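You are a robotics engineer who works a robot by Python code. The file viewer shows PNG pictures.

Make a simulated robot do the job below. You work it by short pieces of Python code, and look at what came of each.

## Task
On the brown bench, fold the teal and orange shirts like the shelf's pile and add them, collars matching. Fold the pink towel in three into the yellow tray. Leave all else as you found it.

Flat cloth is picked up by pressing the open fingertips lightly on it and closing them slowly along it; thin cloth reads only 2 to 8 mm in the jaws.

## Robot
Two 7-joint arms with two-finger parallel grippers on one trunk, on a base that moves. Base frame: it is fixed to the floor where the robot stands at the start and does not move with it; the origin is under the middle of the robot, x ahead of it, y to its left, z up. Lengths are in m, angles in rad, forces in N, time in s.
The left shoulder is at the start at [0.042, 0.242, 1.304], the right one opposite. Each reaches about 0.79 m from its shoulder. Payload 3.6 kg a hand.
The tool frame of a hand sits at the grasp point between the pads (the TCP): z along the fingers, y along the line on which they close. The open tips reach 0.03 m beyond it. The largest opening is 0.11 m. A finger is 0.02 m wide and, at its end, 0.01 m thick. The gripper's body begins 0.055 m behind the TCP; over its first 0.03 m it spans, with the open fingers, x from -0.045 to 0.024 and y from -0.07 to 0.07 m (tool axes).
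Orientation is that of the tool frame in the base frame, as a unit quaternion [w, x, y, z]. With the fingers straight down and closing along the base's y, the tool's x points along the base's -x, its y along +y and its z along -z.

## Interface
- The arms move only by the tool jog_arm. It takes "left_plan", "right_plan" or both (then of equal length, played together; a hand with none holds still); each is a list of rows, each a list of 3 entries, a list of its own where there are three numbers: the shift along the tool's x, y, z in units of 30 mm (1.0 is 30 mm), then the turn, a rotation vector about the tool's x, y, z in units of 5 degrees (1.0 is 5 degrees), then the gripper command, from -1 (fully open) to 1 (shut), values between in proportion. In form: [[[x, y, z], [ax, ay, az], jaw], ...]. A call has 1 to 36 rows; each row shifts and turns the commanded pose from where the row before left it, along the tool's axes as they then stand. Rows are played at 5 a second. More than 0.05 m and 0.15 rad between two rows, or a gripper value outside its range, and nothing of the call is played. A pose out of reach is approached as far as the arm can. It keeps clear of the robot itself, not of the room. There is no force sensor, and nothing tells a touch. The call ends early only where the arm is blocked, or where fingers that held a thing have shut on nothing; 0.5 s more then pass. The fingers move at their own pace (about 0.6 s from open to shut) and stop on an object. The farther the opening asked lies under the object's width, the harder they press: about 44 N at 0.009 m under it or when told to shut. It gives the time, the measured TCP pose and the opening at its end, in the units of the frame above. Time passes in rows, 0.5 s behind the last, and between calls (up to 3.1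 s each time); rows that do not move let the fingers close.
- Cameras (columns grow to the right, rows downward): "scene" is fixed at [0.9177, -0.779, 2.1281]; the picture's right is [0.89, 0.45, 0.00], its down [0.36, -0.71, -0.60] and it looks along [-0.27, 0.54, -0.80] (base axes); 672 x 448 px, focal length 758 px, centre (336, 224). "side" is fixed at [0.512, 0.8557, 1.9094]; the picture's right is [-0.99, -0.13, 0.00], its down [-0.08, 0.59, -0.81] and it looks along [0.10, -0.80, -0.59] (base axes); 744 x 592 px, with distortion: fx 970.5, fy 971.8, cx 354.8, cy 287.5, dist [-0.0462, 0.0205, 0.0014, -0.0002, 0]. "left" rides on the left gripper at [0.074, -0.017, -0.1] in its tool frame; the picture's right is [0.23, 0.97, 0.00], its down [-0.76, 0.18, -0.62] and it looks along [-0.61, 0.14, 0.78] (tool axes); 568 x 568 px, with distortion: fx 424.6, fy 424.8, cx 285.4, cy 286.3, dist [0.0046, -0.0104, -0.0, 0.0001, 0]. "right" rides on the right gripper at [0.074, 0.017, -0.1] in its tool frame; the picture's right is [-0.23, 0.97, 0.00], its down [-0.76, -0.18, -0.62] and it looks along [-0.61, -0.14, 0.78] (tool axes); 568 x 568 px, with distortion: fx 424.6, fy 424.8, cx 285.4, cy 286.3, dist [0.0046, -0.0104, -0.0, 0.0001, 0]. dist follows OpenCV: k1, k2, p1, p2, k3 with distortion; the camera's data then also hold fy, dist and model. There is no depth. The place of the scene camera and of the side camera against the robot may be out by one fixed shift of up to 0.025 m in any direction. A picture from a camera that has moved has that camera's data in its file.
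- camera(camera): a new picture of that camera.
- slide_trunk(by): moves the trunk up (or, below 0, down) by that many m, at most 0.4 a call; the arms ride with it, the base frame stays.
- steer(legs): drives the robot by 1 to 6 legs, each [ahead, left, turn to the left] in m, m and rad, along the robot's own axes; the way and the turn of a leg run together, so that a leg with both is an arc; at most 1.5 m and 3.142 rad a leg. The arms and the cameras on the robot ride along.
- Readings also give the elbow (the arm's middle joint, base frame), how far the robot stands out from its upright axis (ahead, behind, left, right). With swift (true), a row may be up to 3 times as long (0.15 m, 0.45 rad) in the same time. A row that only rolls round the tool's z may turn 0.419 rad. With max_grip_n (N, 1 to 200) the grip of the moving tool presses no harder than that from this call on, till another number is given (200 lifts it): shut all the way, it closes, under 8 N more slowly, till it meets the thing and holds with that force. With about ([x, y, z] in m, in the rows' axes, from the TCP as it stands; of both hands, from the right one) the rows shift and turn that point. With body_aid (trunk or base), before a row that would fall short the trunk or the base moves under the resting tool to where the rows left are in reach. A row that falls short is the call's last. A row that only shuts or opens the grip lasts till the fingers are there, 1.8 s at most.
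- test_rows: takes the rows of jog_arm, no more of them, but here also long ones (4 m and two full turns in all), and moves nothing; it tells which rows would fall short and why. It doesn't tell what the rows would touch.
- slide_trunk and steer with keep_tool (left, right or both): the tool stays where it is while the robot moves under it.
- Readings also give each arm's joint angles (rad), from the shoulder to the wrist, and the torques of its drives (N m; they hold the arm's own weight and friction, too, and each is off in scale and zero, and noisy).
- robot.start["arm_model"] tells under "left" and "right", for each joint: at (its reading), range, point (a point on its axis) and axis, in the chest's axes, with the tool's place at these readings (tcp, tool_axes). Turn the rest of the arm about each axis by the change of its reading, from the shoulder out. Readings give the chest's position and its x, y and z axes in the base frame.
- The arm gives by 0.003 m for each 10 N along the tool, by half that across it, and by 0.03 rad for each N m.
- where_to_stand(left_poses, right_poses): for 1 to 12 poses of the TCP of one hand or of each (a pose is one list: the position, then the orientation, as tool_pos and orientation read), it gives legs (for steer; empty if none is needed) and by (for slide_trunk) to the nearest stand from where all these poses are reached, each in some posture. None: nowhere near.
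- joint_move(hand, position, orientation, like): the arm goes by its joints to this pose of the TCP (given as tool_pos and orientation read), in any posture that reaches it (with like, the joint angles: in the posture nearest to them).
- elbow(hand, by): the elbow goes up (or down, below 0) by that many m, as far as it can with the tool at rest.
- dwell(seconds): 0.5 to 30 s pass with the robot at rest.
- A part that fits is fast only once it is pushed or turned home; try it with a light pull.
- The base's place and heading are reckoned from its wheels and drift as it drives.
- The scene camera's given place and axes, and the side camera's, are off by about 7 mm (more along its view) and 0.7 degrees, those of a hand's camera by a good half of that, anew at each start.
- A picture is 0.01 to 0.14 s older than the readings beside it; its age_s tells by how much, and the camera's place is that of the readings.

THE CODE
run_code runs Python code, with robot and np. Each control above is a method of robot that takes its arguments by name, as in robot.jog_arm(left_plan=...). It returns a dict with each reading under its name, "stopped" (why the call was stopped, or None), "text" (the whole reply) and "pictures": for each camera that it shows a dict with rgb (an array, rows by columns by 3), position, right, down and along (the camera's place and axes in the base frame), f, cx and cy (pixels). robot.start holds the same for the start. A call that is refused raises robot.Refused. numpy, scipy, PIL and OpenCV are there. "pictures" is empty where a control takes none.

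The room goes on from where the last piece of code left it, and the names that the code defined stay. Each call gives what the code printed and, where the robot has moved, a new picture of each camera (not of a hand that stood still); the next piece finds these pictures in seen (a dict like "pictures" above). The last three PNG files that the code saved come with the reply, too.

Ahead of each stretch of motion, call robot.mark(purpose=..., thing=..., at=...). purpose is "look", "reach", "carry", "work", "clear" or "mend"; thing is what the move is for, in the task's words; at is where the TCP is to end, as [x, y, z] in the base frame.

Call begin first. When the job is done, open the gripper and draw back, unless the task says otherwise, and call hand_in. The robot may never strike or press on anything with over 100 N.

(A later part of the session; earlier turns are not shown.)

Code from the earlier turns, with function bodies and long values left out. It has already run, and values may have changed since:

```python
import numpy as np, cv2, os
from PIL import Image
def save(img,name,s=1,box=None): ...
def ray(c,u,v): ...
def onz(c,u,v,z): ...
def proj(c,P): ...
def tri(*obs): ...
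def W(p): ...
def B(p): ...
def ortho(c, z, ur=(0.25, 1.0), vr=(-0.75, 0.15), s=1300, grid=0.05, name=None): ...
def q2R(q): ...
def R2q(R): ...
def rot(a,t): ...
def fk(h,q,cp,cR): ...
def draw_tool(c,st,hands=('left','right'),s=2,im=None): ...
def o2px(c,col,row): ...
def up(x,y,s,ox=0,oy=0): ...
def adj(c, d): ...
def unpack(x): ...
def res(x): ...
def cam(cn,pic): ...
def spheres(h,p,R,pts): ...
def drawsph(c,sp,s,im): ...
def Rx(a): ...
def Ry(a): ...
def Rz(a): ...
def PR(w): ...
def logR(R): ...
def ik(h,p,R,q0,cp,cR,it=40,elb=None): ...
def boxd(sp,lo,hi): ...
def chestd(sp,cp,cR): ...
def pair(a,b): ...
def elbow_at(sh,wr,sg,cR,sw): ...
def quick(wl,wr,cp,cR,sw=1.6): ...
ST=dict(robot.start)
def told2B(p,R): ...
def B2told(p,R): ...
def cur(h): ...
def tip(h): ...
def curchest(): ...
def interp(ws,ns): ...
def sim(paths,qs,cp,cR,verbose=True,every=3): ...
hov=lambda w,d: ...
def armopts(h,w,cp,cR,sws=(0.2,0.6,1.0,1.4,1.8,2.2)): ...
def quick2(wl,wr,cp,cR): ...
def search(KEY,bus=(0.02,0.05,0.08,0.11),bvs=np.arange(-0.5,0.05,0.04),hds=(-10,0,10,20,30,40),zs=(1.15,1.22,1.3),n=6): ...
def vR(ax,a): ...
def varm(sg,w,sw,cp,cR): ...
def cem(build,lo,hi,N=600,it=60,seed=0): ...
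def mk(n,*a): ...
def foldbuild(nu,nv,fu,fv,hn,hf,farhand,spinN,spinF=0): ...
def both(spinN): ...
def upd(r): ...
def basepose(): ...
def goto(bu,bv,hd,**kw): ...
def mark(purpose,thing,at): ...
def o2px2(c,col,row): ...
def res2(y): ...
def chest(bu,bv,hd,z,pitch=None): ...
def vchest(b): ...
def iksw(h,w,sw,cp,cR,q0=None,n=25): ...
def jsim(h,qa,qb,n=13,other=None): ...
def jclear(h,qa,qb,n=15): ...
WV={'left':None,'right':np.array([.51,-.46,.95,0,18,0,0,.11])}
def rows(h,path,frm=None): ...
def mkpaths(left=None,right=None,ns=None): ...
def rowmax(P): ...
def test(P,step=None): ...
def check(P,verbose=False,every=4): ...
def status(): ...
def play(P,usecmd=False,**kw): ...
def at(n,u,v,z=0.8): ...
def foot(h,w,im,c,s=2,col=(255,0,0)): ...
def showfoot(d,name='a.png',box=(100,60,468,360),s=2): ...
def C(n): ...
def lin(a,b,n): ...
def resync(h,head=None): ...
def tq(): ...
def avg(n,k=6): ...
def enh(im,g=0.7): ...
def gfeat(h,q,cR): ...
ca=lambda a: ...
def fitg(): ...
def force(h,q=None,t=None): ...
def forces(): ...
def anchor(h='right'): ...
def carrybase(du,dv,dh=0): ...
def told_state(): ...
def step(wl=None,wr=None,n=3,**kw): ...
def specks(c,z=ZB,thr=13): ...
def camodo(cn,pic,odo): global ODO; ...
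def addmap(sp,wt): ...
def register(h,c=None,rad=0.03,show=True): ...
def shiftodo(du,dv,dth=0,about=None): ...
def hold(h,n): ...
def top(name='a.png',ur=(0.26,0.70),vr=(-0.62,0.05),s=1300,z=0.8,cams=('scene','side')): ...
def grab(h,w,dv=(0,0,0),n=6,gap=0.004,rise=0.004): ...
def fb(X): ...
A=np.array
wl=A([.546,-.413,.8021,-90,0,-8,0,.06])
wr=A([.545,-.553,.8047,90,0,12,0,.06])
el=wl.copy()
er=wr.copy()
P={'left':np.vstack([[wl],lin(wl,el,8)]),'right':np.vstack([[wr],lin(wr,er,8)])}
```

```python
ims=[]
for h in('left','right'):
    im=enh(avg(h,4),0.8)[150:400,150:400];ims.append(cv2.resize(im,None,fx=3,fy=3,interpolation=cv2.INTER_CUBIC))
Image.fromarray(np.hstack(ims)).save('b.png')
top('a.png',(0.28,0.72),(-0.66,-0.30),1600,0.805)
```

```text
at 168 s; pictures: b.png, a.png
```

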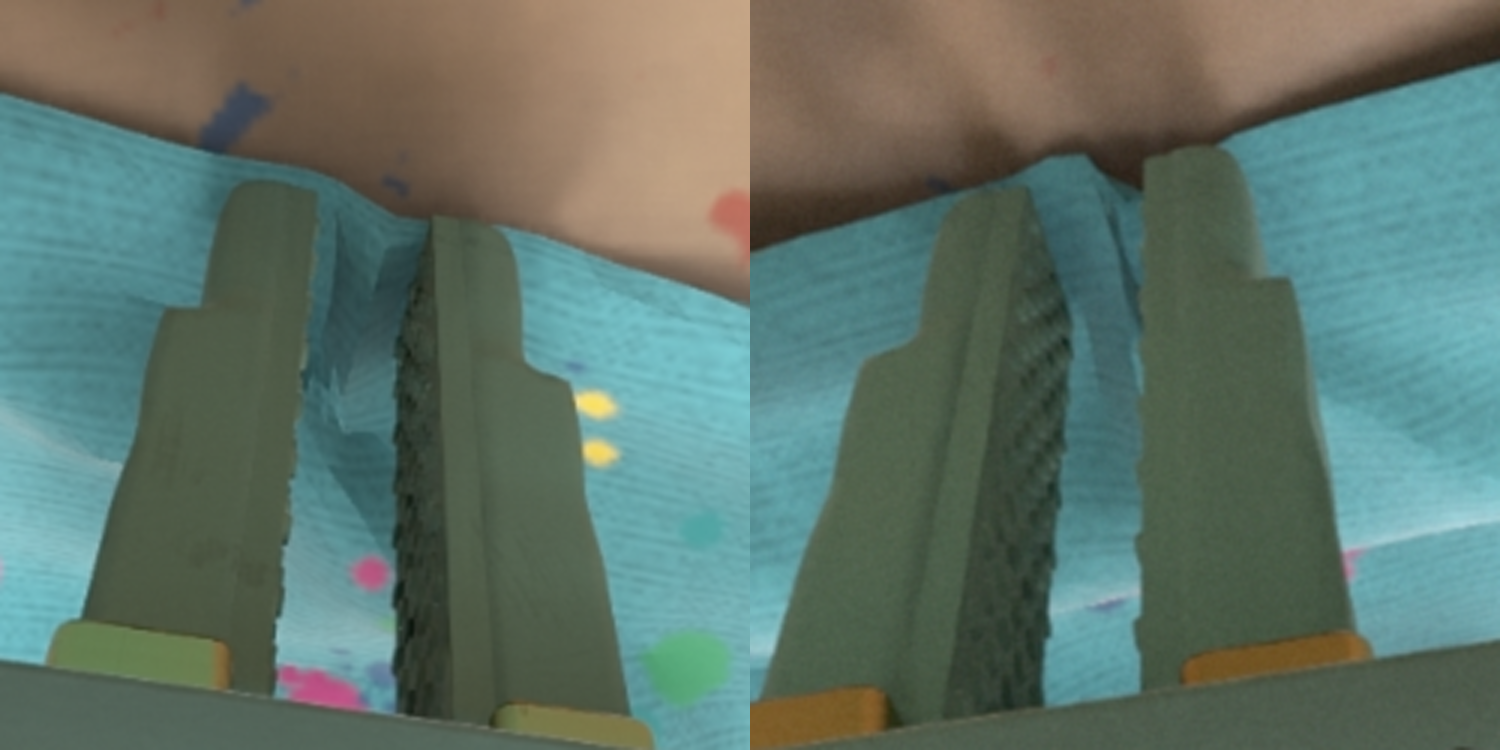

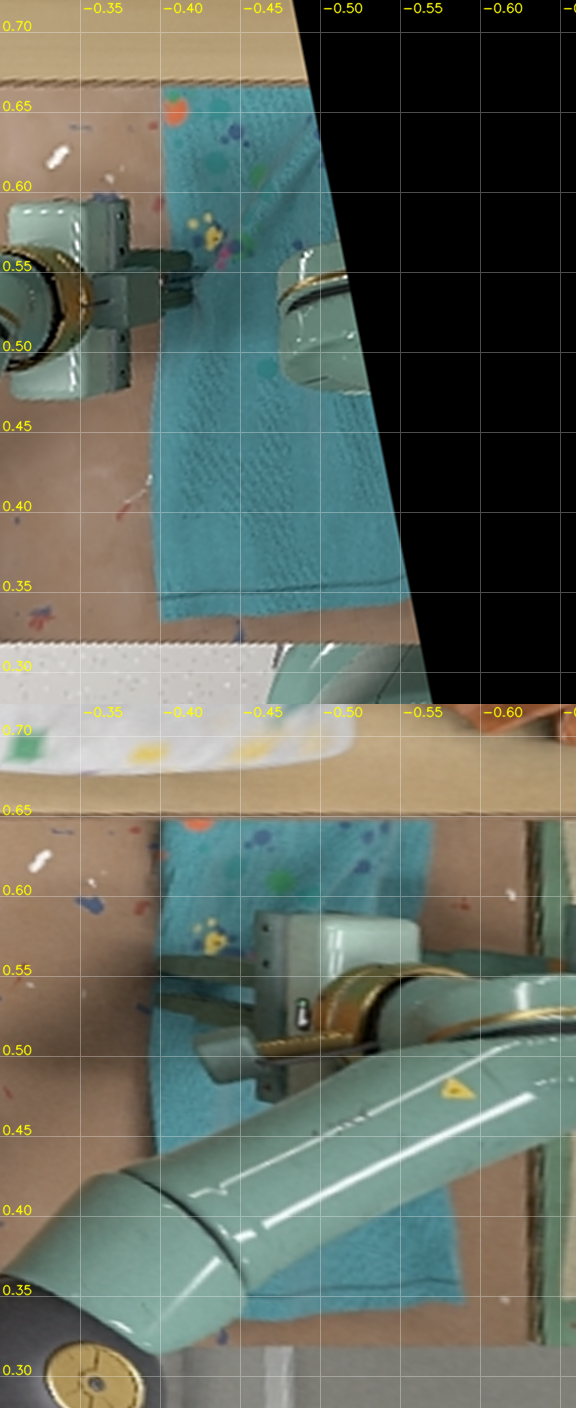

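```python
def shutlift(w,dz,dv=0):
    a=w.copy();a[7]=.006;a[2]+=.0003;b=a.copy();b[7]=0;b[2]+=.0005;c=b.copy();c[2]+=.001;d=c.copy();d[2]+=dz;d[1]+=dv
    return np.vstack([[a,b,c],interp([c,d],[4])])
P={'left':shutlift(WV['left'],.04,0.001),'right':shutlift(WV['right'],.038,-0.001)}
mark('work','teal shirt',P['left'][-1][:3])
r=play(P,usecmd=True);forces()
```

```text
left tip [ 0.5456 -0.4125  0.845 ] err mm [-0.3 -0.6  0.6] deg [ 0.1  0.1 -0. ] grip 0.0022 elbow [ 0.38 -0.15  1.02] q [1.57, 0.07, -1.34, 1.45, 2.02, -1.99, 0.16]
right tip [ 0.5461 -0.5545  0.845 ] err mm [ 1.1 -0.5 -0. ] deg [0.1 0.1 0.2] grip 0.0022 elbow [ 0.46 -0.86  1.15] q [2.17, 0.94, -2.12, 2.12, 2.01, -1.23, 0.13]
t 170.0 chest [ 0.131 -0.459  1.096]
F left [-0.9 -0.7  0.4] right [ 0.4 -1.  -0.3]
at 170 s; pictures: scene, right, left, side
```

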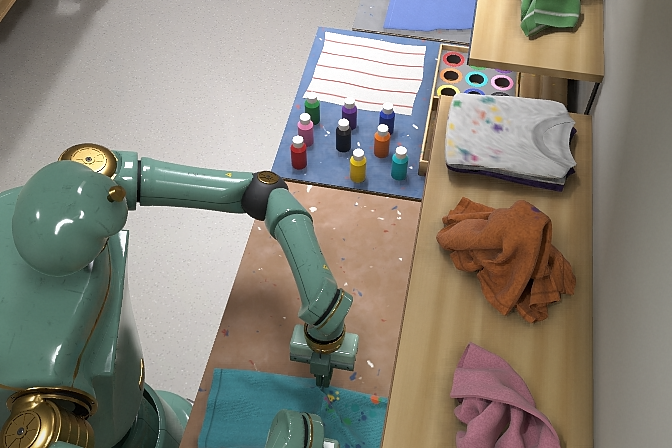

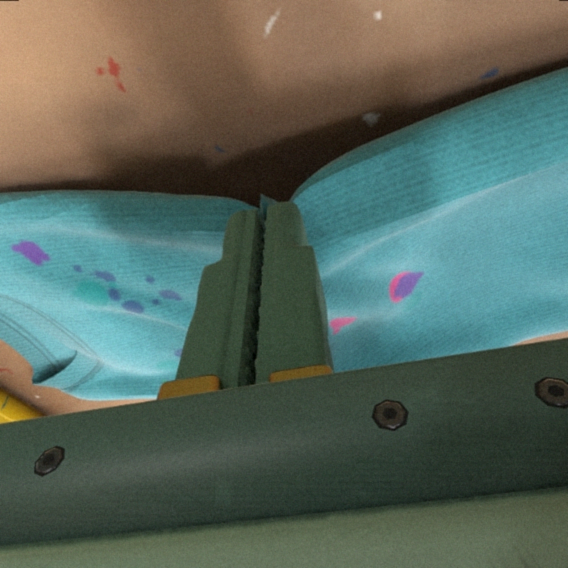

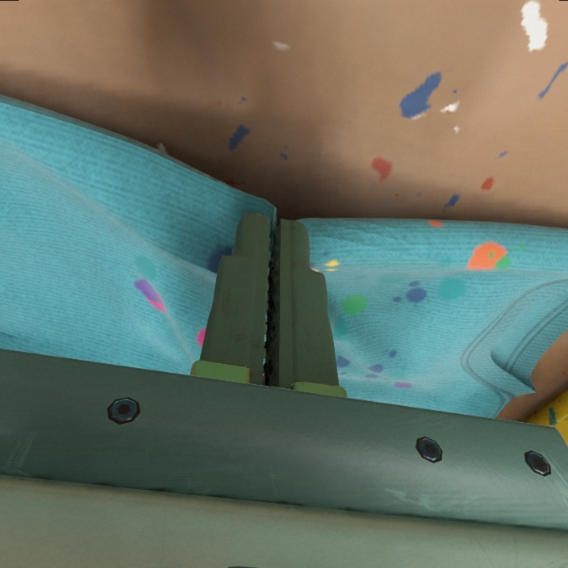

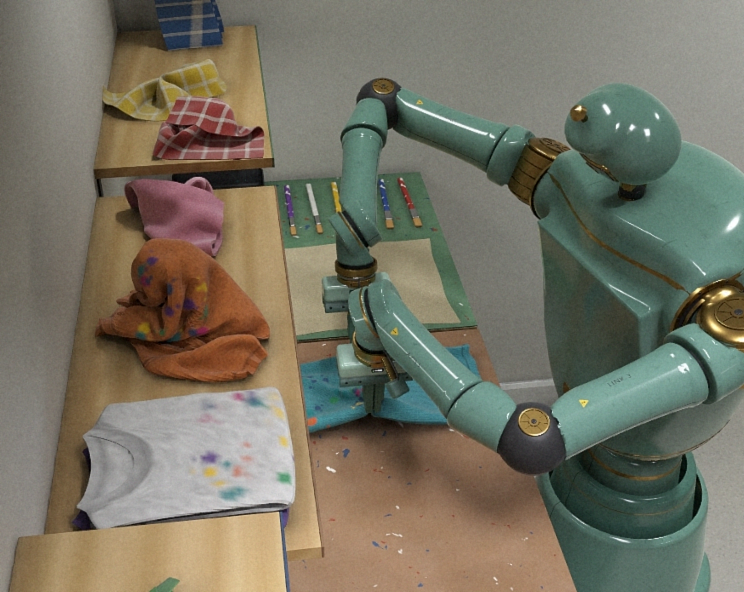

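```python
im=enh(avg('side',6),0.7)[330:460,290:510];a=cv2.resize(im,None,fx=6,fy=6,interpolation=cv2.INTER_CUBIC)
im=enh(avg('scene',6),0.7)[340:448,180:400];b=cv2.resize(im,None,fx=6,fy=6,interpolation=cv2.INTER_CUBIC)
Image.fromarray(np.vstack([a,b])).save('b.png')
```

```text
at 170 s; pictures: b.png
```

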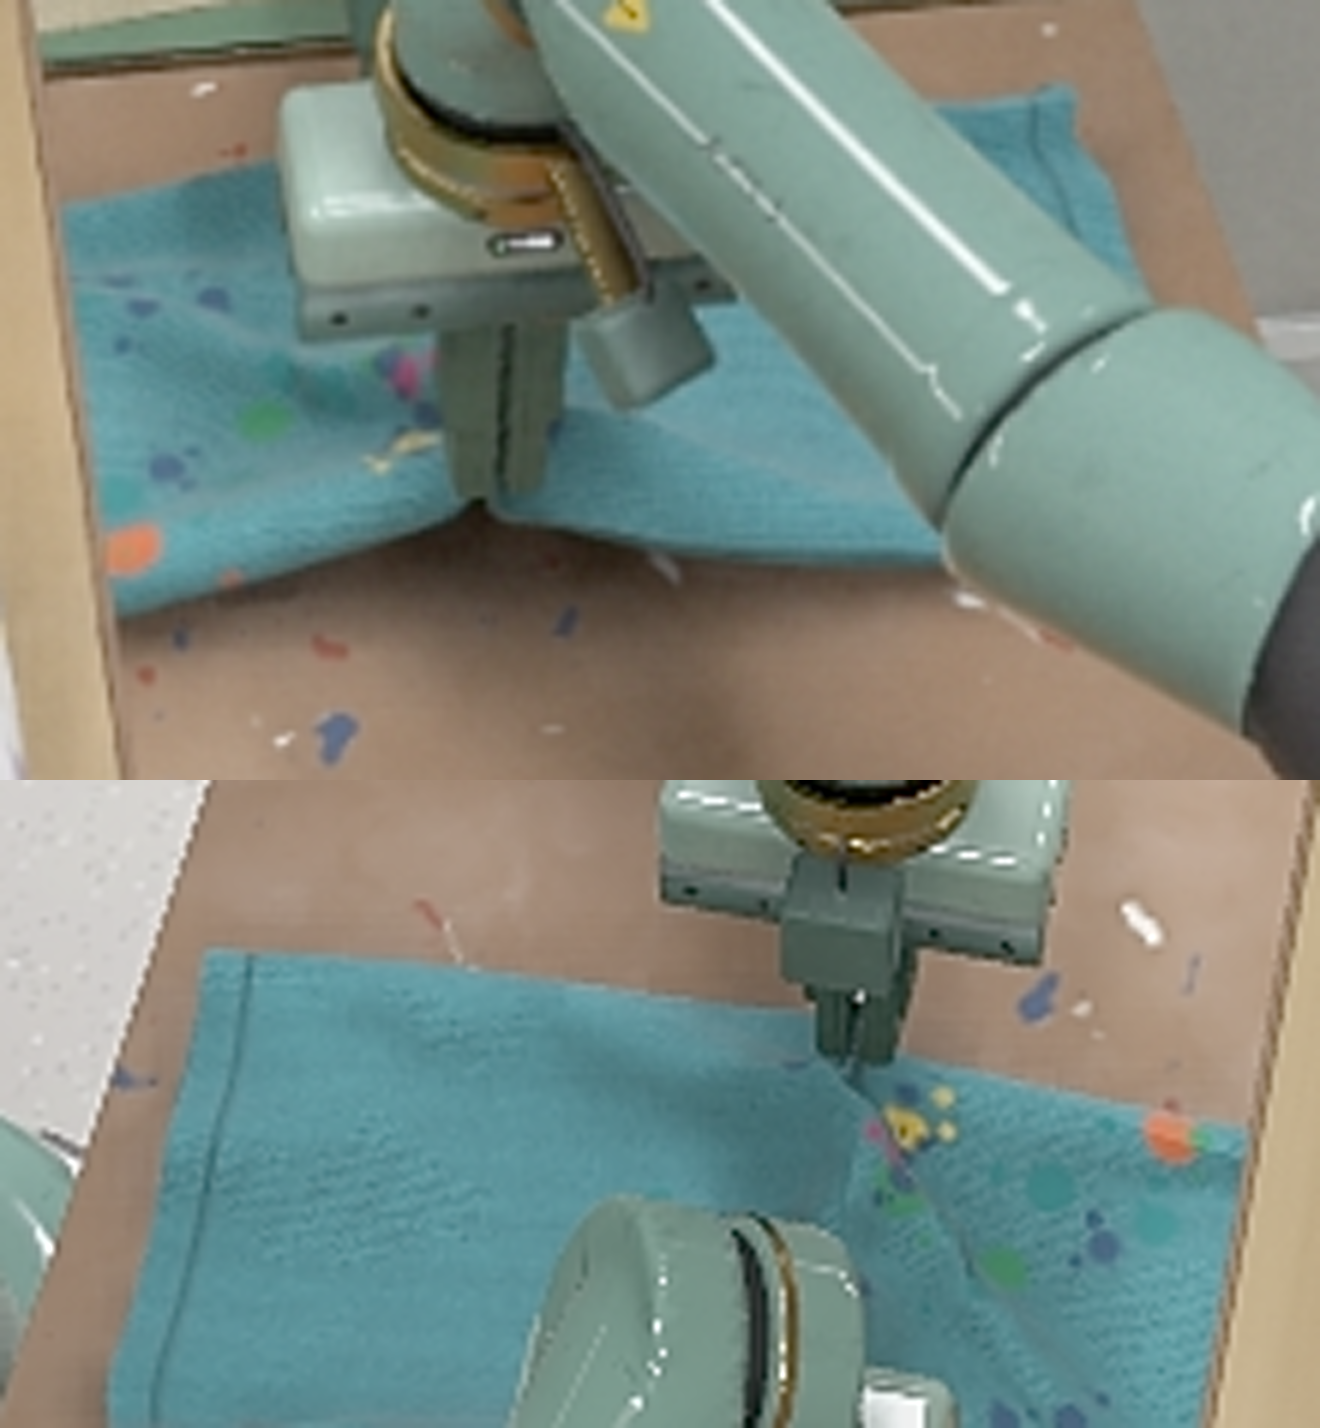

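```python
Lw=[A([.546,-.408,.90,-90,0,-8,0,0]),A([.546,-.407,.96,-90,3,-8,0,0])]
Rw=[A([.545,-.558,.90,90,0,12,0,0]),A([.545,-.559,.96,90,3,12,0,0])]
P=mkpaths(Lw,Rw,[4,4]);check(P)
mark('work','teal shirt',Lw[-1][:3])
r=play(P,usecmd=True);forces()
im=enh(avg('side',6),0.7)[260:460,280:520];a=cv2.resize(im,None,fx=5,fy=5,interpolation=cv2.INTER_CUBIC)
im=enh(avg('scene',6),0.7)[320:448,180:420];b=cv2.resize(im,None,fx=5,fy=5,interpolation=cv2.INTER_CUBIC)
Image.fromarray(np.vstack([a,b])).save('b.png')
```

```text
close: {'pair': (0.068, 0)}
left tip [ 0.5447 -0.4077  0.9603] err mm [-1.1 -0.8  0.3] deg [ 0.2  0.3 -0.1] grip 0.0022 elbow [ 0.39 -0.14  1.1 ] q [1.83, 0.09, -1.31, 1.48, 2.29, -2.09, 0.27]
right tip [ 0.546  -0.5595  0.9602] err mm [ 1.  -0.5  0.2] deg [-0.   0.   0.3] grip 0.0022 elbow [ 0.44 -0.88  1.2 ] q [2.46, 0.96, -2.05, 2.13, 2.34, -1.46, 0.18]
t 172.1 chest [ 0.131 -0.459  1.096]
F left [-0.6 -0.9 -0.1] right [ 0.3 -0.8 -1. ]
at 172 s; pictures: scene, right, left, side, b.png
```

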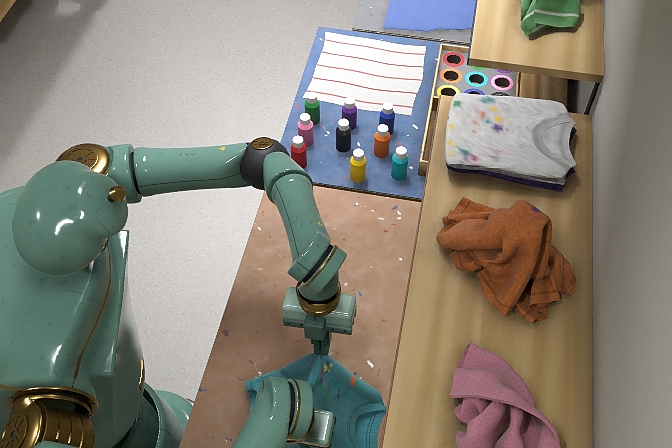

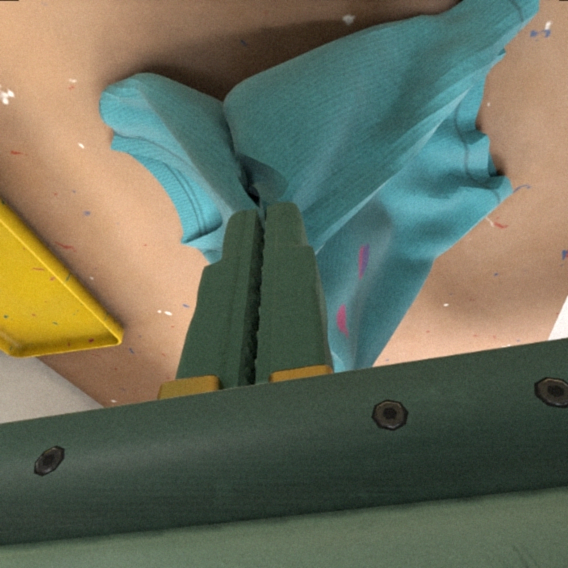

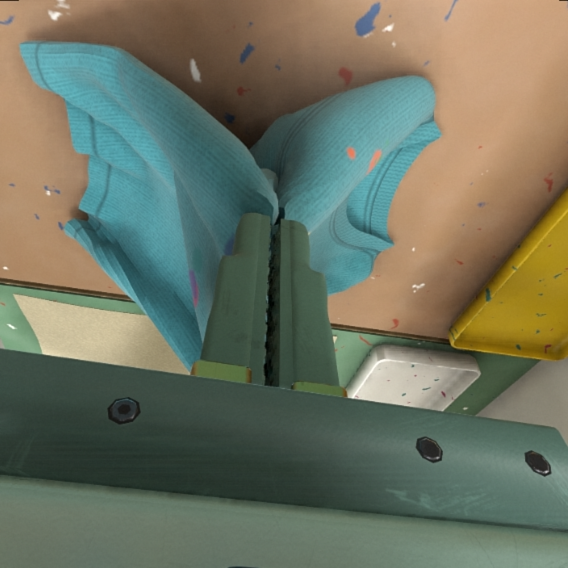

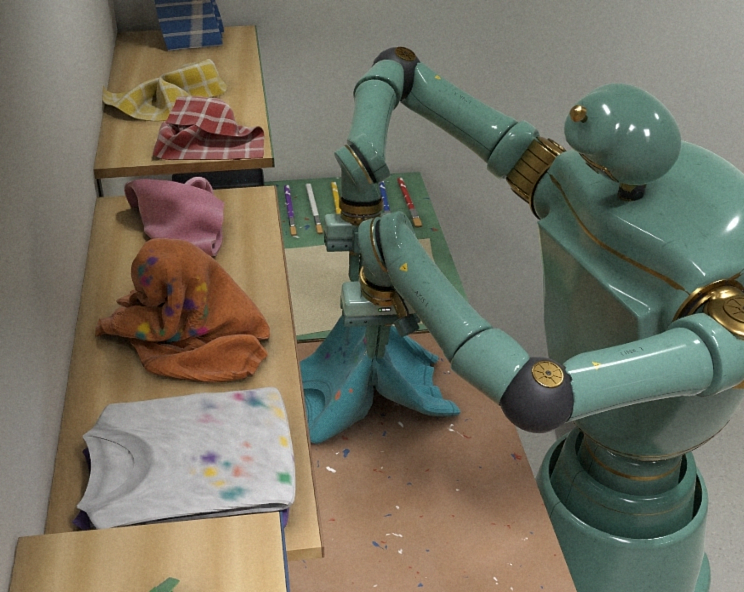

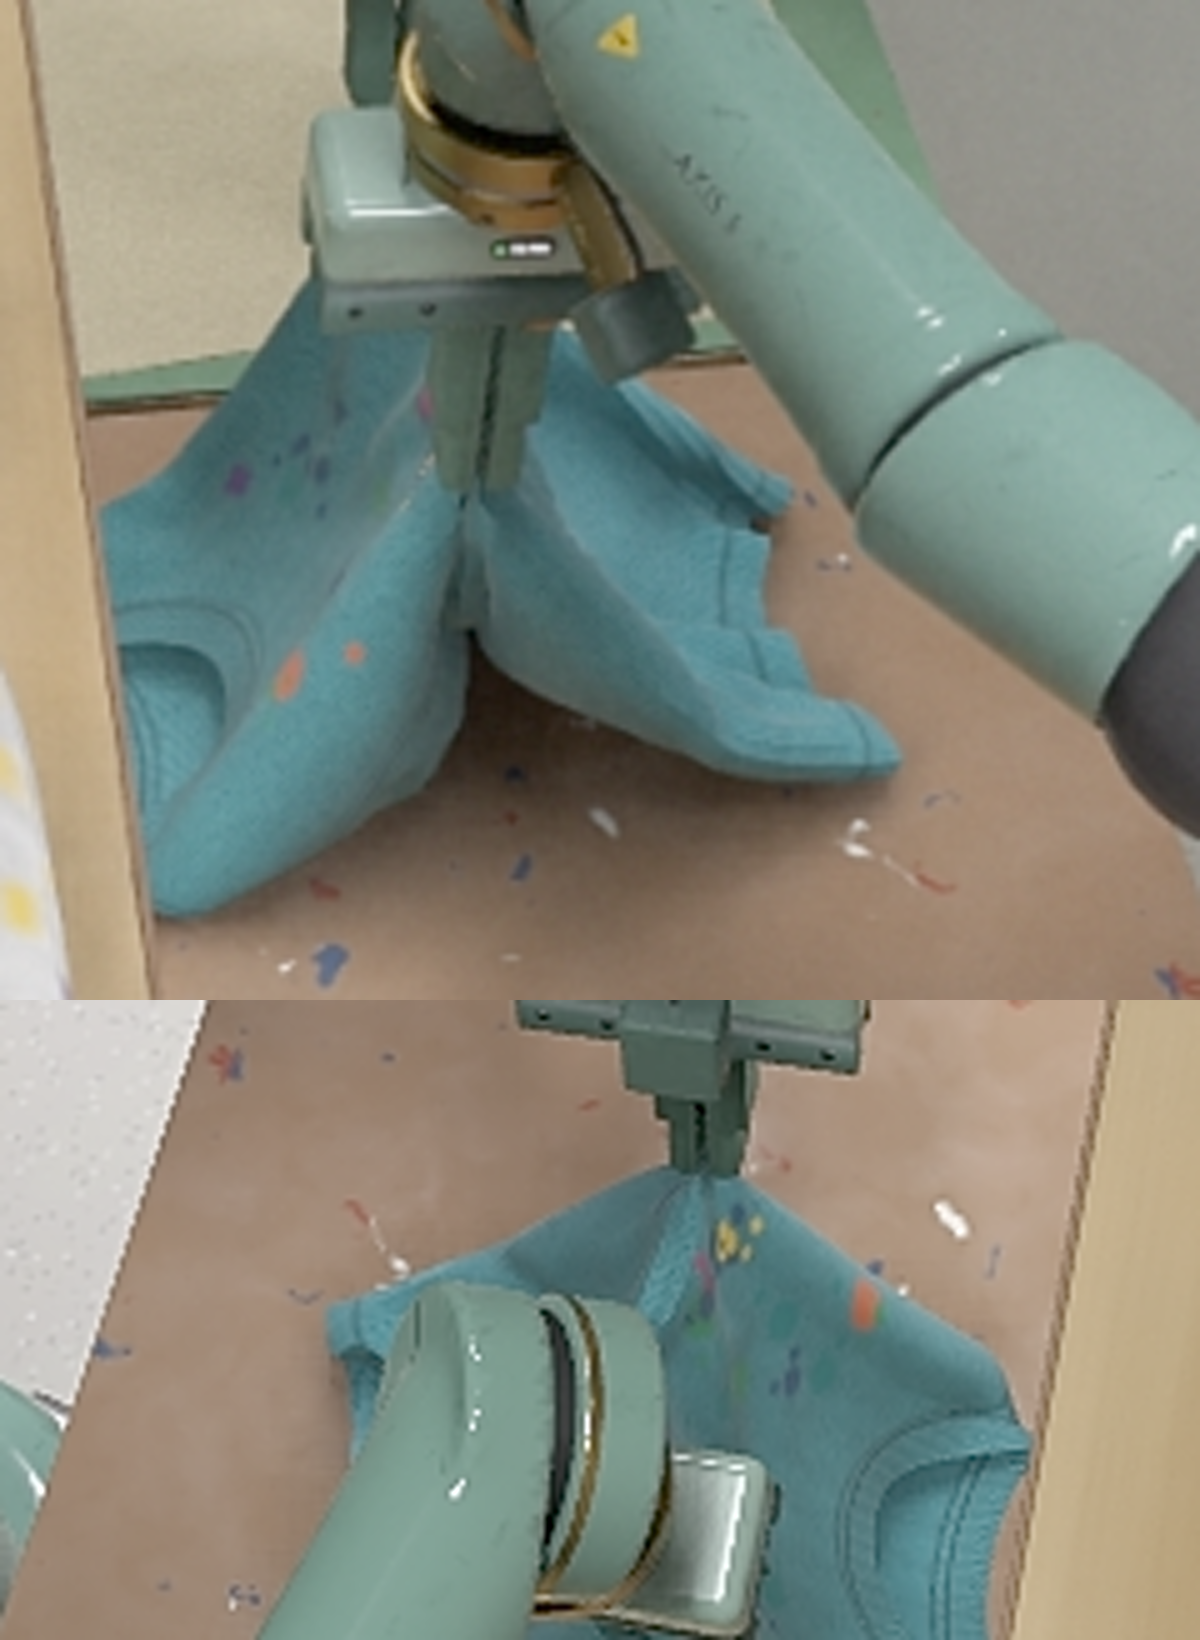

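```python
def T(*obs):
    p,e=tri(*[(C(n) if isinstance(n,str) else n,x,y) for n,x,y in obs]);return B(p).round(3),e
print('notch',T(('side',374,386),('left',251,148)))
print('hem corner L',T(('side',460,413),('left',22,44),('scene',246,382)))
print('orange spot',T(('side',338,395),('left',375,160),('scene',353,381)))
print('orange small',T(('side',351,391),('left',351,153)))
ims=[]
for h in('left','right'):
    im=enh(avg(h,4),0.8)[0:400,0:568];ims.append(cv2.resize(im,None,fx=2,fy=2,interpolation=cv2.INTER_CUBIC))
Image.fromarray(np.vstack(ims)).save('b.png')
ims=[ortho(C(n),0.80,(0.33,0.76),(-0.66,-0.30),1200) for n in ('left','right','side')]
Image.fromarray(np.hstack(ims)).save('a.png')
```

```text
notch (array([ 0.539, -0.421,  0.877]), [0.0038, 0.0038])
hem corner L (array([ 0.4  , -0.419,  0.807]), [0.0016, 0.0028, 0.0021])
orange spot (array([ 0.601, -0.411,  0.876]), [0.0008, 0.0007, 0.0012])
orange small (array([ 0.582, -0.402,  0.891]), [0.0009, 0.0009])
at 172 s; pictures: b.png, a.png
```

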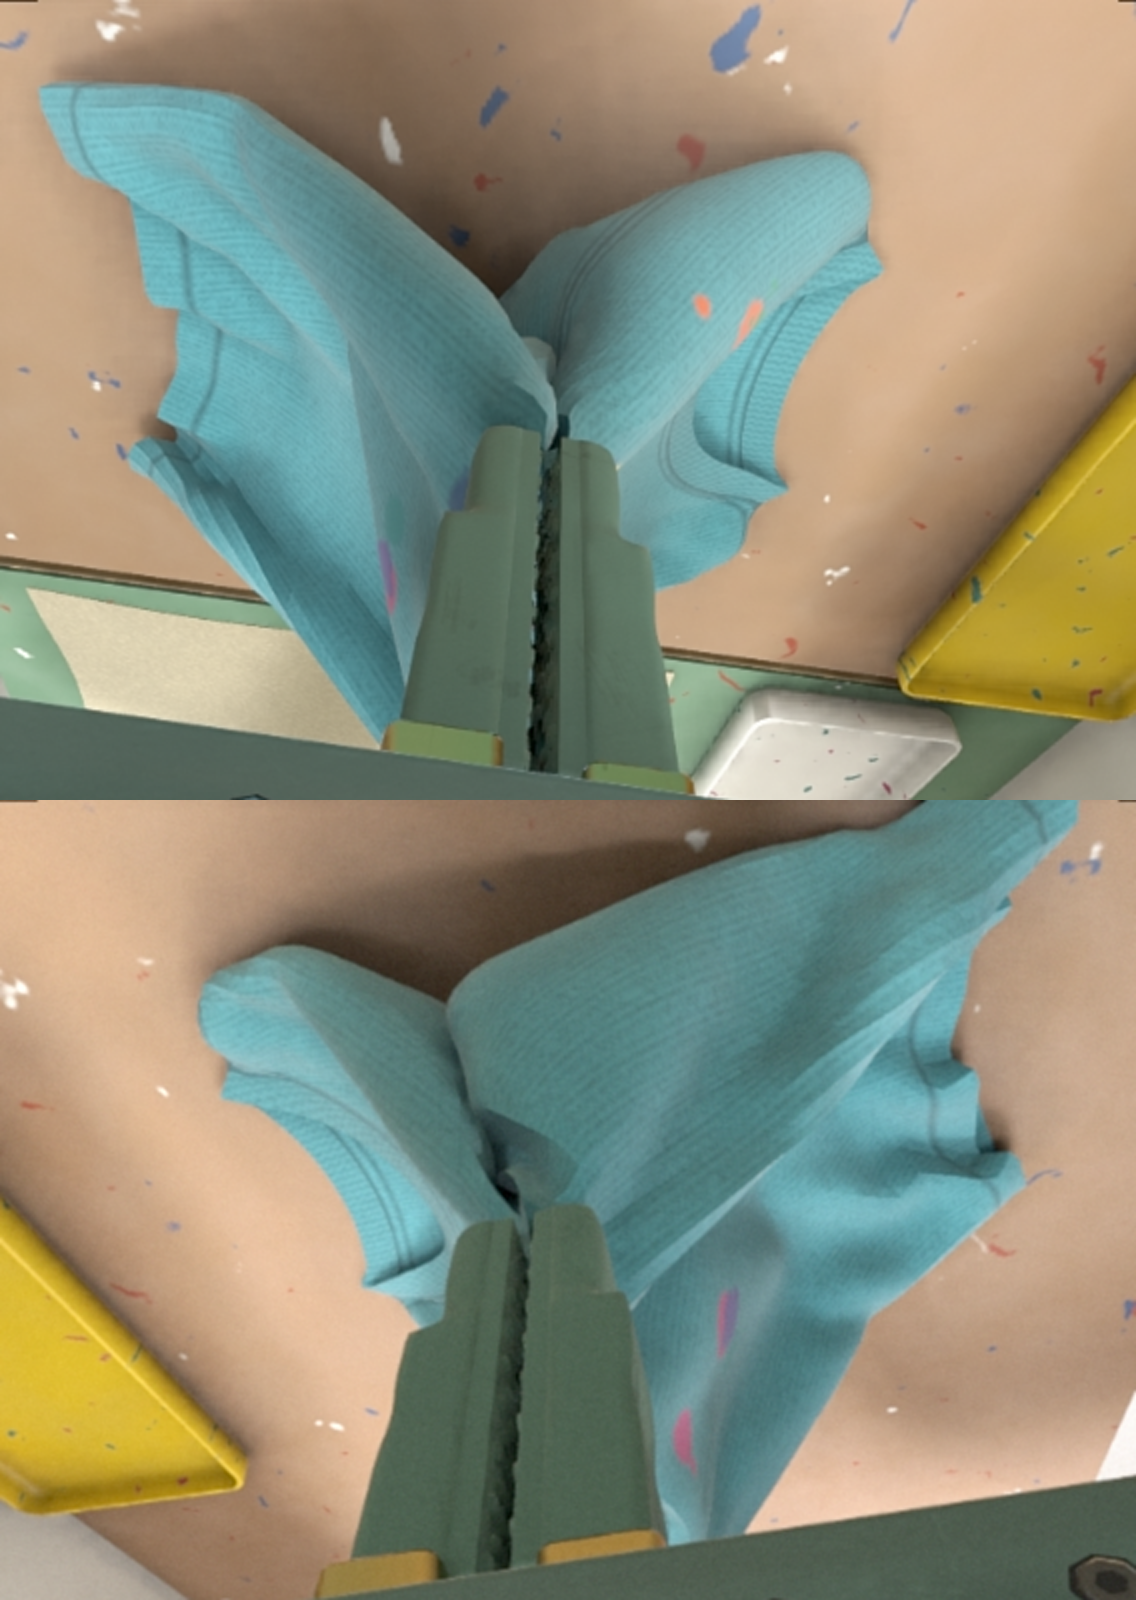

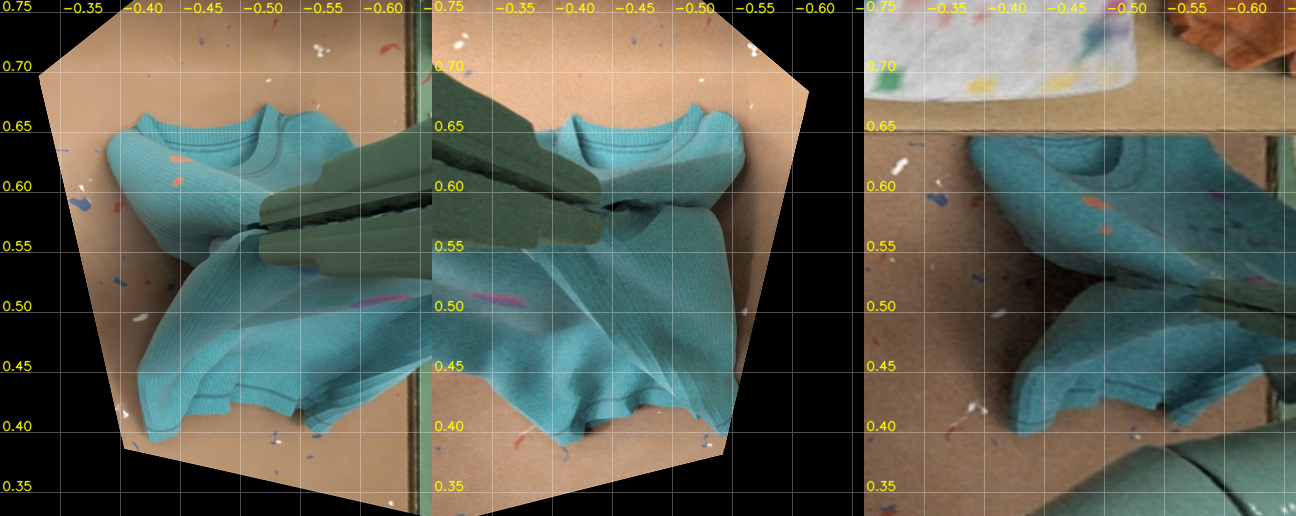

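```python
print([B(onz(C('right'),225,100,z)).round(3) for z in(0.86,0.88,0.9)])
Lw=[A([.552,-.407,1.035,-90,8,-12,0,0])]
Rw=[A([.551,-.559,1.035,90,8,14,0,0])]
P=mkpaths(Lw,Rw,[7]);check(P,True,7)
mark('work','teal shirt',Lw[-1][:3])
r=play(P,usecmd=True);forces()
def zooms(sb,cb,s=5,name='b.png'):
    ims=[]
    for n,bx in(('side',sb),('scene',cb)):
        im=enh(avg(n,5),0.7)[bx[1]:bx[3],bx[0]:bx[2]];ims.append(cv2.resize(im,None,fx=s,fy=s,interpolation=cv2.INTER_CUBIC))
    H=max(i.shape[0] for i in ims)
    Image.fromarray(np.hstack([np.pad(i,((0,H-i.shape[0]),(0,0),(0,0))) for i in ims])).save(name)
zooms((280,250,470,450),(230,290,410,448),4)
```

```text
[array([ 0.569, -0.56 ,  0.86 ]), array([ 0.564, -0.569,  0.88 ]), array([ 0.559, -0.579,  0.9  ])]
0  l q[ 1.8  0.1 -1.3  1.5  2.3 -2.1  0.3] e0.000 el[ 0.39 -0.14  1.1 ] d0.48 r q[ 2.5  1.  -2.1  2.1  2.3 -1.5  0.2] e0.000 el[ 0.44 -0.88  1.2 ] d0.34
6  l q[ 1.9  0.1 -1.2  1.5  2.3 -2.1  0.3] e0.000 el[ 0.38 -0.13  1.14] d0.48 r q[ 2.6  1.  -2.   2.1  2.5 -1.6  0.2] e0.000 el[ 0.42 -0.88  1.23] d0.35
close: {'pair': (0.077, 0)}
left tip [ 0.552  -0.4083  1.0355] err mm [ 0.1 -1.5  0.5] deg [ 0.4  0.3 -0.2] grip 0.0022 elbow [ 0.38 -0.13  1.14] q [1.96, 0.11, -1.24, 1.47, 2.36, -2.08, 0.28]
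right tip [ 0.5524 -0.5595  1.0349] err mm [ 1.3 -0.5 -0.1] deg [-0.  -0.1 -0. ] grip 0.0022 elbow [ 0.42 -0.88  1.23] q [2.64, 0.96, -2.01, 2.09, 2.47, -1.57, 0.21]
t 174.2 chest [ 0.132 -0.459  1.095]
F left [-1.5 -0.3  0.3] right [ 0.7 -0.7 -1.2]
at 175 s; pictures: scene, right, left, side, b.png
```

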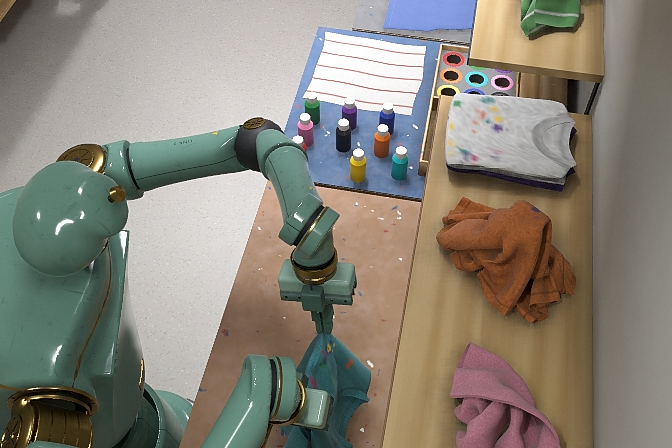

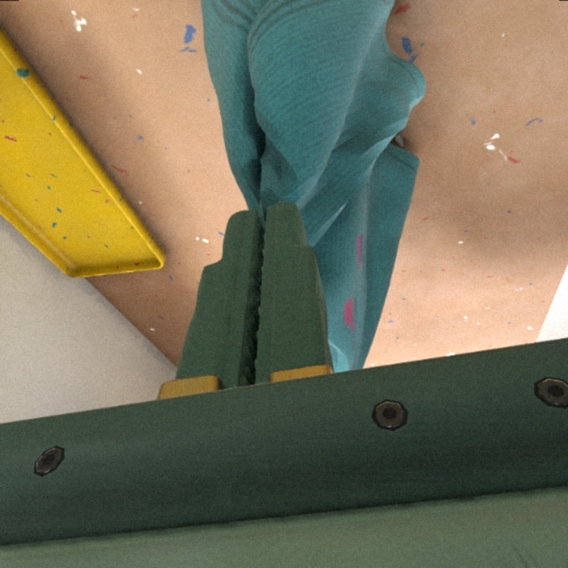

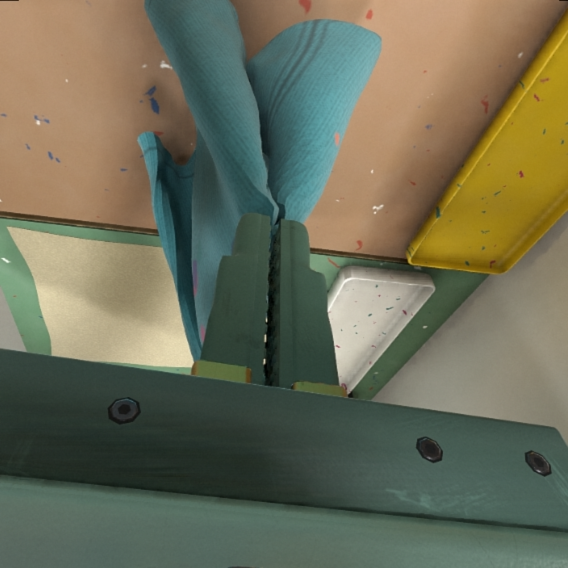

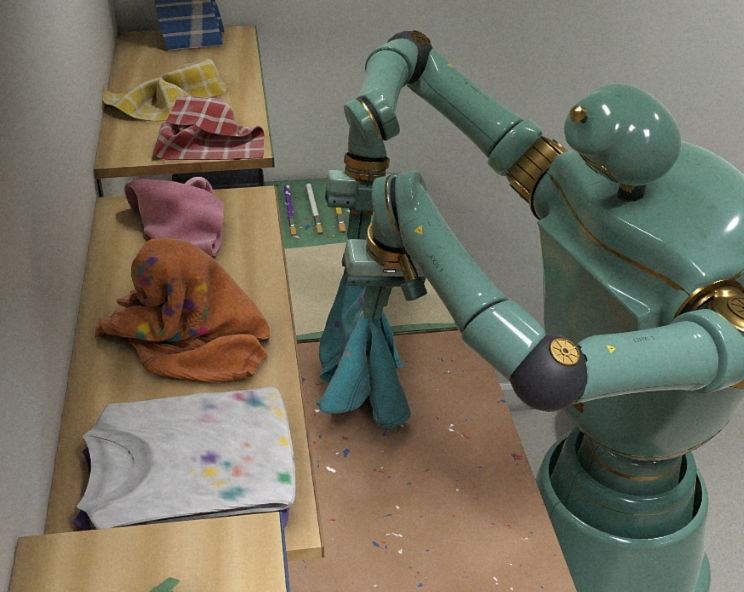

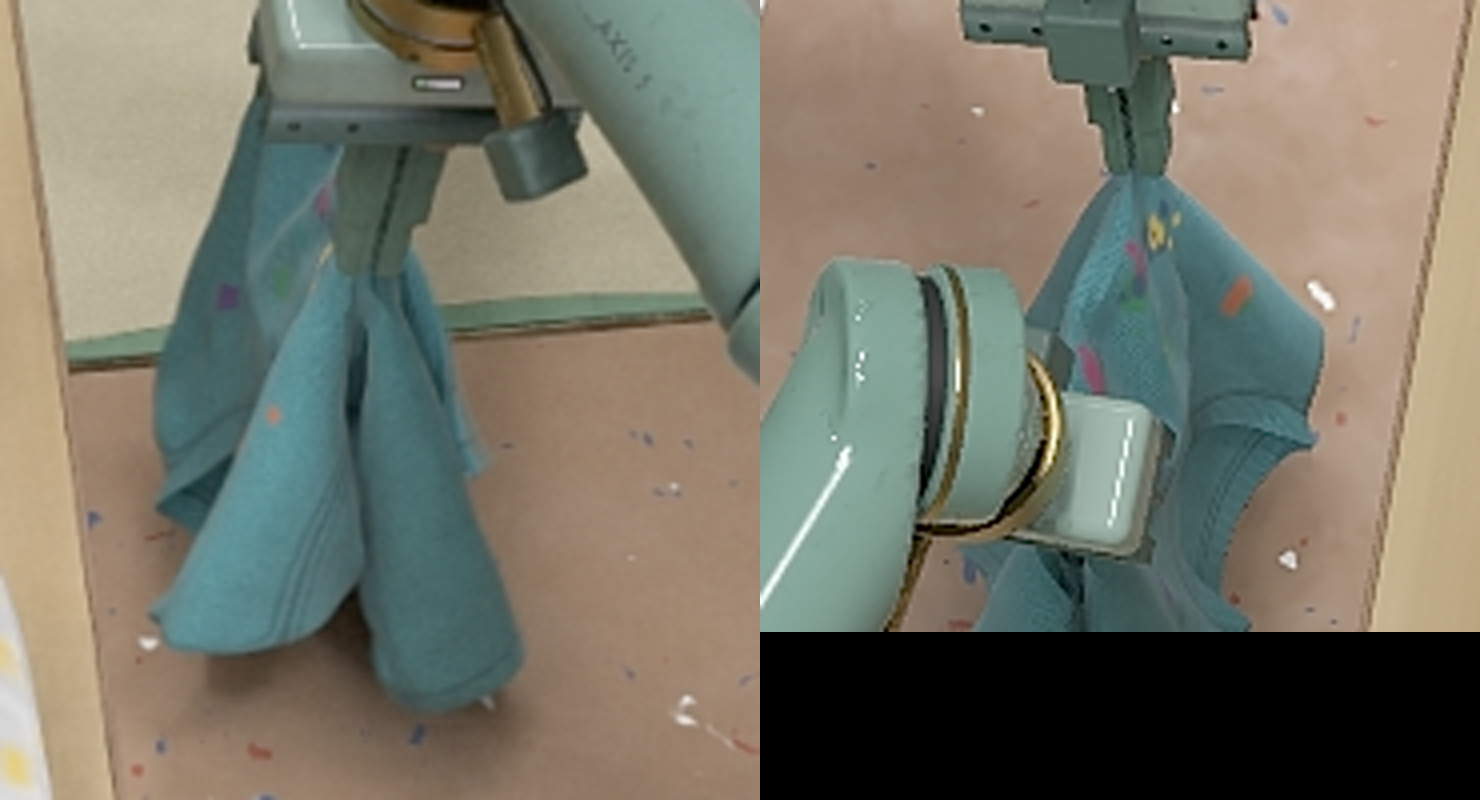

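```python
print('L hem cone',T(('side',387,427),('scene',300,385))) if 0 else None
print('L shoulder',T(('left',381,40),('scene',371,373)))
print('collar tip L',T(('side',318,403),('scene',372,401)))
def carried(bu,bv,hd,z=None):
    u,v,h=basepose();cp,cR=curchest();cp2,cR2=chest(bu,bv,hd,cp[2]);out={}
    for k in WV:
        w=WV[k].copy();w[:3]=np.array([bu,bv,0])+Rz(hd-h)@(w[:3]-[u,v,0]);w[6]+=hd-h;out[k]=w
    return out,cp2,cR2
def pairw(u,v,z,tilt,sep=0.152,lean=(-12,12),op=0,head=0,spin=(-90,90)):
    d=Rz(head)@[0,sep/2,0]
    return A([u+d[0],v+d[1],z,spin[0],tilt,lean[0],head,op]),A([u-d[0],v-d[1],z,spin[1],tilt,lean[1],head,op])
w0,cp2,cR2=carried(0.04,-0.25,0);print(w0)
seq=[pairw(.62,-.29,1.05,35,head=-5),pairw(.705,-.25,1.035,68),pairw(.685,-.25,1.00,65),pairw(.59,-.25,.905,52),pairw(.495,-.25,.822,42)]
P={h:interp([w0[h]]+[s[i] for s in seq],[6,7,3,6,6]) for i,h in enumerate(('left','right'))}
q=sim(P,{h:ST[h+'_joint angles'] for h in P},cp2,cR2,True,3)
```

```text
L shoulder (array([ 0.628, -0.387,  0.869]), [0.0023, 0.0023])
collar tip L (array([ 0.635, -0.428,  0.847]), [0.0051, 0.0051])
{'left': array([  0.54978559,  -0.30687876,   1.035     , -90.        ,   8.        , -12.        , -15.0635233 ,   0.        ]), 'right': array([  0.5093167 ,  -0.45339589,   1.035     ,  90.        ,   8.        ,  14.        , -15.0635233 ,   0.        ])}
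0  l q[ 1.9  0.1 -1.2  1.5  2.3 -2.1  0.3] e0.000 el[0.46 0.01 1.14] d0.48 r q[ 2.6  0.9 -2.   2.1  2.4 -1.5  0.2] e0.000 el[ 0.3  -0.73  1.23] d0.36
3  l q[ 1.9  0.3 -1.2  1.7  2.  -2.   0.3] e0.000 el[0.45 0.07 1.13] d0.44 r q[ 2.6  0.7 -2.   2.   2.1 -1.4  0.3] e0.000 el[ 0.34 -0.68  1.25] d0.37
6  l q[ 1.8  0.4 -1.2  1.9  1.7 -1.9  0.4] e0.000 el[0.44 0.1  1.1 ] d0.40 r q[ 2.5  0.6 -2.   2.   1.7 -1.3  0.4] e0.000 el[ 0.37 -0.64  1.26] d0.38
9  l q[ 1.7  0.5 -1.2  2.   1.2 -1.8  0.4] e0.000 el[0.44 0.11 1.07] d0.38 r q[ 2.4  0.5 -2.   2.   1.2 -1.3  0.7] e0.000 el[ 0.4  -0.62  1.24] d0.38
12  l q[ 1.6  0.5 -1.3  2.   0.9 -1.8  0.4] e0.000 el[0.43 0.12 1.04] d0.38 r q[ 2.3  0.4 -2.1  2.   1.  -1.4  0.9] e0.000 el[ 0.41 -0.6   1.22] d0.38
15  l q[ 1.6  0.5 -1.3  2.   0.9 -1.8  0.5] e0.000 el[0.43 0.12 1.03] d0.37 r q[ 2.3  0.4 -2.1  2.   1.  -1.4  0.9] e0.000 el[ 0.42 -0.6   1.2 ] d0.37
18  l q[ 1.5  0.6 -1.3  2.1  1.  -1.9  0.6] e0.000 el[0.42 0.13 1.01] d0.34 r q[ 2.2  0.5 -2.1  2.1  1.  -1.5  1. ] e0.000 el[ 0.42 -0.61  1.19] d0.34
21  l q[ 1.4  0.6 -1.4  2.3  1.  -2.   0.7] e0.000 el[0.4  0.14 0.99] d0.31 r q[ 2.2  0.5 -2.1  2.3  1.  -1.5  1.1] e0.000 el[ 0.43 -0.61  1.18] d0.31
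24  l q[ 1.3  0.6 -1.4  2.4  1.  -2.   0.8] e0.000 el[0.39 0.14 0.96] d0.28 r q[ 2.1  0.4 -2.2  2.4  1.  -1.6  1.3] e0.000 el[ 0.44 -0.6   1.15] d0.28
27  l q[ 1.2  0.6 -1.5  2.4  1.  -2.1  0.9] e0.000 el[0.38 0.15 0.94] d0.26 r q[ 2.   0.4 -2.2  2.4  1.  -1.7  1.3] e0.000 el[ 0.44 -0.59  1.13] d0.26
close: {'pair': (0.053, 12), ('left', 'shelf'): (0.026, 12), ('right', 'shelf'): (0.026, 12), ('left', 'bottles'): (-0.001, 27), ('left', 'chest'): (0.047, 27), ('right', 'chest'): (0.047, 27), ('left', 'bench'): (0.049, 27), ('right', 'bench'): (0.049, 27)}
at 175 s; pictures: none, as the robot has not moved
```

```python
BV=-0.28
w0,cp2,cR2=carried(-0.22,BV,0);print(w0)
seq=[pairw(.222,BV-.04,1.02,4,head=-5),pairw(.21,BV,.935,0)]
P={h:interp([w0[h]]+[s[i] for s in seq],[5,5]) for i,h in enumerate(('left','right'))};print(rowmax.__name__)
q=sim(P,{h:ST[h+'_joint angles'] for h in P},cp2,cR2,True,3)
cp3,cR3=chest(0.05,BV,0,1.096)
seq=[pairw(.48,BV,.935,0),pairw(.53,BV,.875,-8),pairw(.57,BV,.82,-15),pairw(.57,BV,.88,-10,op=.03),pairw(.36,BV,.86,-15,op=.03),pairw(.36,BV,.805,-15),pairw(.45,BV,.92,0),pairw(.56,BV,1.0,20),pairw(.67,BV,.92,40),pairw(.77,BV,.815,45)]
P={h:interp([s[i] for s in seq],[4]*9) for i,h in enumerate(('left','right'))}
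q2=sim(P,q,cp3,cR3,True,4)
```

```text
{'left': array([  0.28978559,  -0.33687876,   1.035     , -90.        ,   8.        , -12.        , -15.0635233 ,   0.        ]), 'right': array([  0.2493167 ,  -0.48339589,   1.035     ,  90.        ,   8.        ,  14.        , -15.0635233 ,   0.        ])}
rowmax
0  l q[ 2.   0.2 -1.2  1.5  2.4 -2.1  0.3] e0.000 el[ 0.2  -0.02  1.14] d0.47 r q[ 2.6  0.9 -2.   2.1  2.5 -1.5  0.2] e0.000 el[ 0.04 -0.76  1.23] d0.35
3  l q[ 2.   0.4 -1.3  1.8  2.5 -2.   0.5] e0.000 el[0.18 0.06 1.15] d0.41 r q[ 2.6  0.8 -1.9  2.1  2.5 -1.5  0.2] e0.000 el[ 0.07 -0.72  1.25] d0.35
6  l q[ 1.9  0.5 -1.3  2.   2.4 -2.   0.6] e0.000 el[0.17 0.1  1.12] d0.37 r q[ 2.5  0.6 -1.9  2.1  2.4 -1.4  0.2] e0.000 el[ 0.11 -0.69  1.24] d0.35
9  l q[ 1.8  0.6 -1.3  2.1  2.3 -1.9  0.6] e0.000 el[0.16 0.12 1.08] d0.35 r q[ 2.3  0.6 -2.   2.1  2.3 -1.3  0.2] e0.000 el[ 0.13 -0.67  1.22] d0.35
close: {}
0  l q[ 1.7  0.6 -1.3  2.1  2.3 -1.9  0.5] e0.000 el[0.43 0.12 1.08] d0.36 r q[ 2.3  0.6 -2.   2.1  2.3 -1.3  0.1] e0.000 el[ 0.41 -0.67  1.21] d0.36
4  l q[ 1.6  0.5 -1.3  1.7  2.3 -2.   0.2] e0.000 el[0.44 0.09 1.03] d0.44 r q[ 2.1  0.5 -2.   1.7  2.4 -1.4 -0.2] e0.000 el[ 0.44 -0.64  1.15] d0.44
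8  l q[ 1.5  0.4 -1.3  1.5  2.3 -2.   0.1] e0.000 el[0.44 0.07 1.02] d0.48 r q[ 2.   0.4 -2.   1.5  2.5 -1.5 -0.3] e0.000 el[ 0.45 -0.62  1.12] d0.48
12  l q[ 1.6  0.5 -1.3  1.7  2.3 -2.   0.3] e0.000 el[0.44 0.09 1.04] d0.44 r q[ 2.1  0.5 -2.   1.7  2.5 -1.4 -0.1] e0.000 el[ 0.44 -0.64  1.16] d0.44
16  l q[ 1.5  0.6 -1.4  2.3  2.2 -1.8  0.6] e0.000 el[0.41 0.13 1.02] d0.29 r q[ 2.2  0.6 -2.1  2.3  2.2 -1.1  0.3] e0.000 el[ 0.42 -0.67  1.17] d0.29
20  l q[ 1.4  0.7 -1.4  2.3  2.1 -1.8  0.6] e0.000 el[0.41 0.13 1.  ] d0.30 r q[ 2.1  0.5 -2.1  2.3  2.  -1.1  0.3] e0.000 el[ 0.43 -0.66  1.15] d0.30
24  l q[ 1.8  0.6 -1.3  2.2  2.3 -1.9  0.6] e0.000 el[0.43 0.12 1.09] d0.33 r q[ 2.4  0.6 -2.   2.2  2.2 -1.2  0.2] e0.000 el[ 0.39 -0.67  1.23] d0.33
28  l q[ 1.8  0.6 -1.2  2.   1.9 -2.   0.5] e0.000 el[0.44 0.11 1.1 ] d0.37 r q[ 2.4  0.5 -2.   2.   1.9 -1.2  0.3] e0.000 el[ 0.39 -0.66  1.25] d0.37
32  l q[ 1.4  0.5 -1.2  1.8  1.1 -1.6  0.2] e0.000 el[0.43 0.09 1.  ] d0.42 r q[ 2.1  0.4 -2.1  1.8  1.2 -1.   0.5] e0.000 el[ 0.44 -0.63  1.17] d0.42
35  l q[ 1.4  0.4 -1.3  1.4  0.9 -1.3 -0. ] e0.000 el[0.43 0.05 0.97] d0.49 r q[ 1.9  0.3 -2.1  1.4  1.  -0.8  0.4] e0.000 el[ 0.46 -0.6   1.1 ] d0.49
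close: {('left', 'shelf'): (0.018, 11), ('right', 'shelf'): (0.018, 11), ('left', 'bottles'): (0.043, 19), 'pair': (0.07, 35), ('left', 'bench'): (0.037, 35), ('right', 'bench'): (0.037, 35)}
at 175 s; pictures: none, as the robot has not moved
```

```python
mark('carry','teal shirt',[.21,BV,.935])
u,v,h=basepose();r=carrybase(-0.22-u,BV-v,-h)
for h in WV: resync(h)
print(WV)
seq=[pairw(.222,BV-.04,1.02,4,head=-5),pairw(.21,BV,.945,0)]
P=mkpaths([s[0] for s in seq],[s[1] for s in seq],[5,5]);print(rowmax(P));check(P)
r=play(P);forces()
zooms((400,250,640,480),(110,200,330,400),3)
```

```text
base [-0.224 -0.279  0.797]
{'left': array([  0.27966018,  -0.32919882,   1.03605696, -90.68202627,   8.0575406 , -12.10799651, -14.2666491 ,   0.        ]), 'right': array([  0.2415961 ,  -0.47573995,   1.03528765,  89.63119578,   8.24476447,  13.96540017, -14.2666491 ,   0.        ])}
{'left': (np.float64(0.026), np.float64(0.046)), 'right': (np.float64(0.023), np.float64(0.053))}
close: {}
left tip [ 0.2103 -0.204   0.9449] err mm [ 0.3  0.  -0.1] deg [-0. -0. -0.] grip 0.0022 elbow [0.15 0.12 1.09] q [1.79, 0.57, -1.31, 2.05, 2.32, -1.94, 0.54]
right tip [ 0.211  -0.3562  0.9448] err mm [ 0.9 -0.2 -0.2] deg [ 0.1 -0.2 -0.2] grip 0.0022 elbow [ 0.12 -0.67  1.22] q [2.36, 0.62, -1.95, 2.09, 2.35, -1.32, 0.13]
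t 180.8 chest [-0.138 -0.272  1.095]
F left [-0.4 -1.  -0.4] right [ 0.2 -1.8  0.1]
at 182 s; pictures: scene, right, left, side, b.png
```

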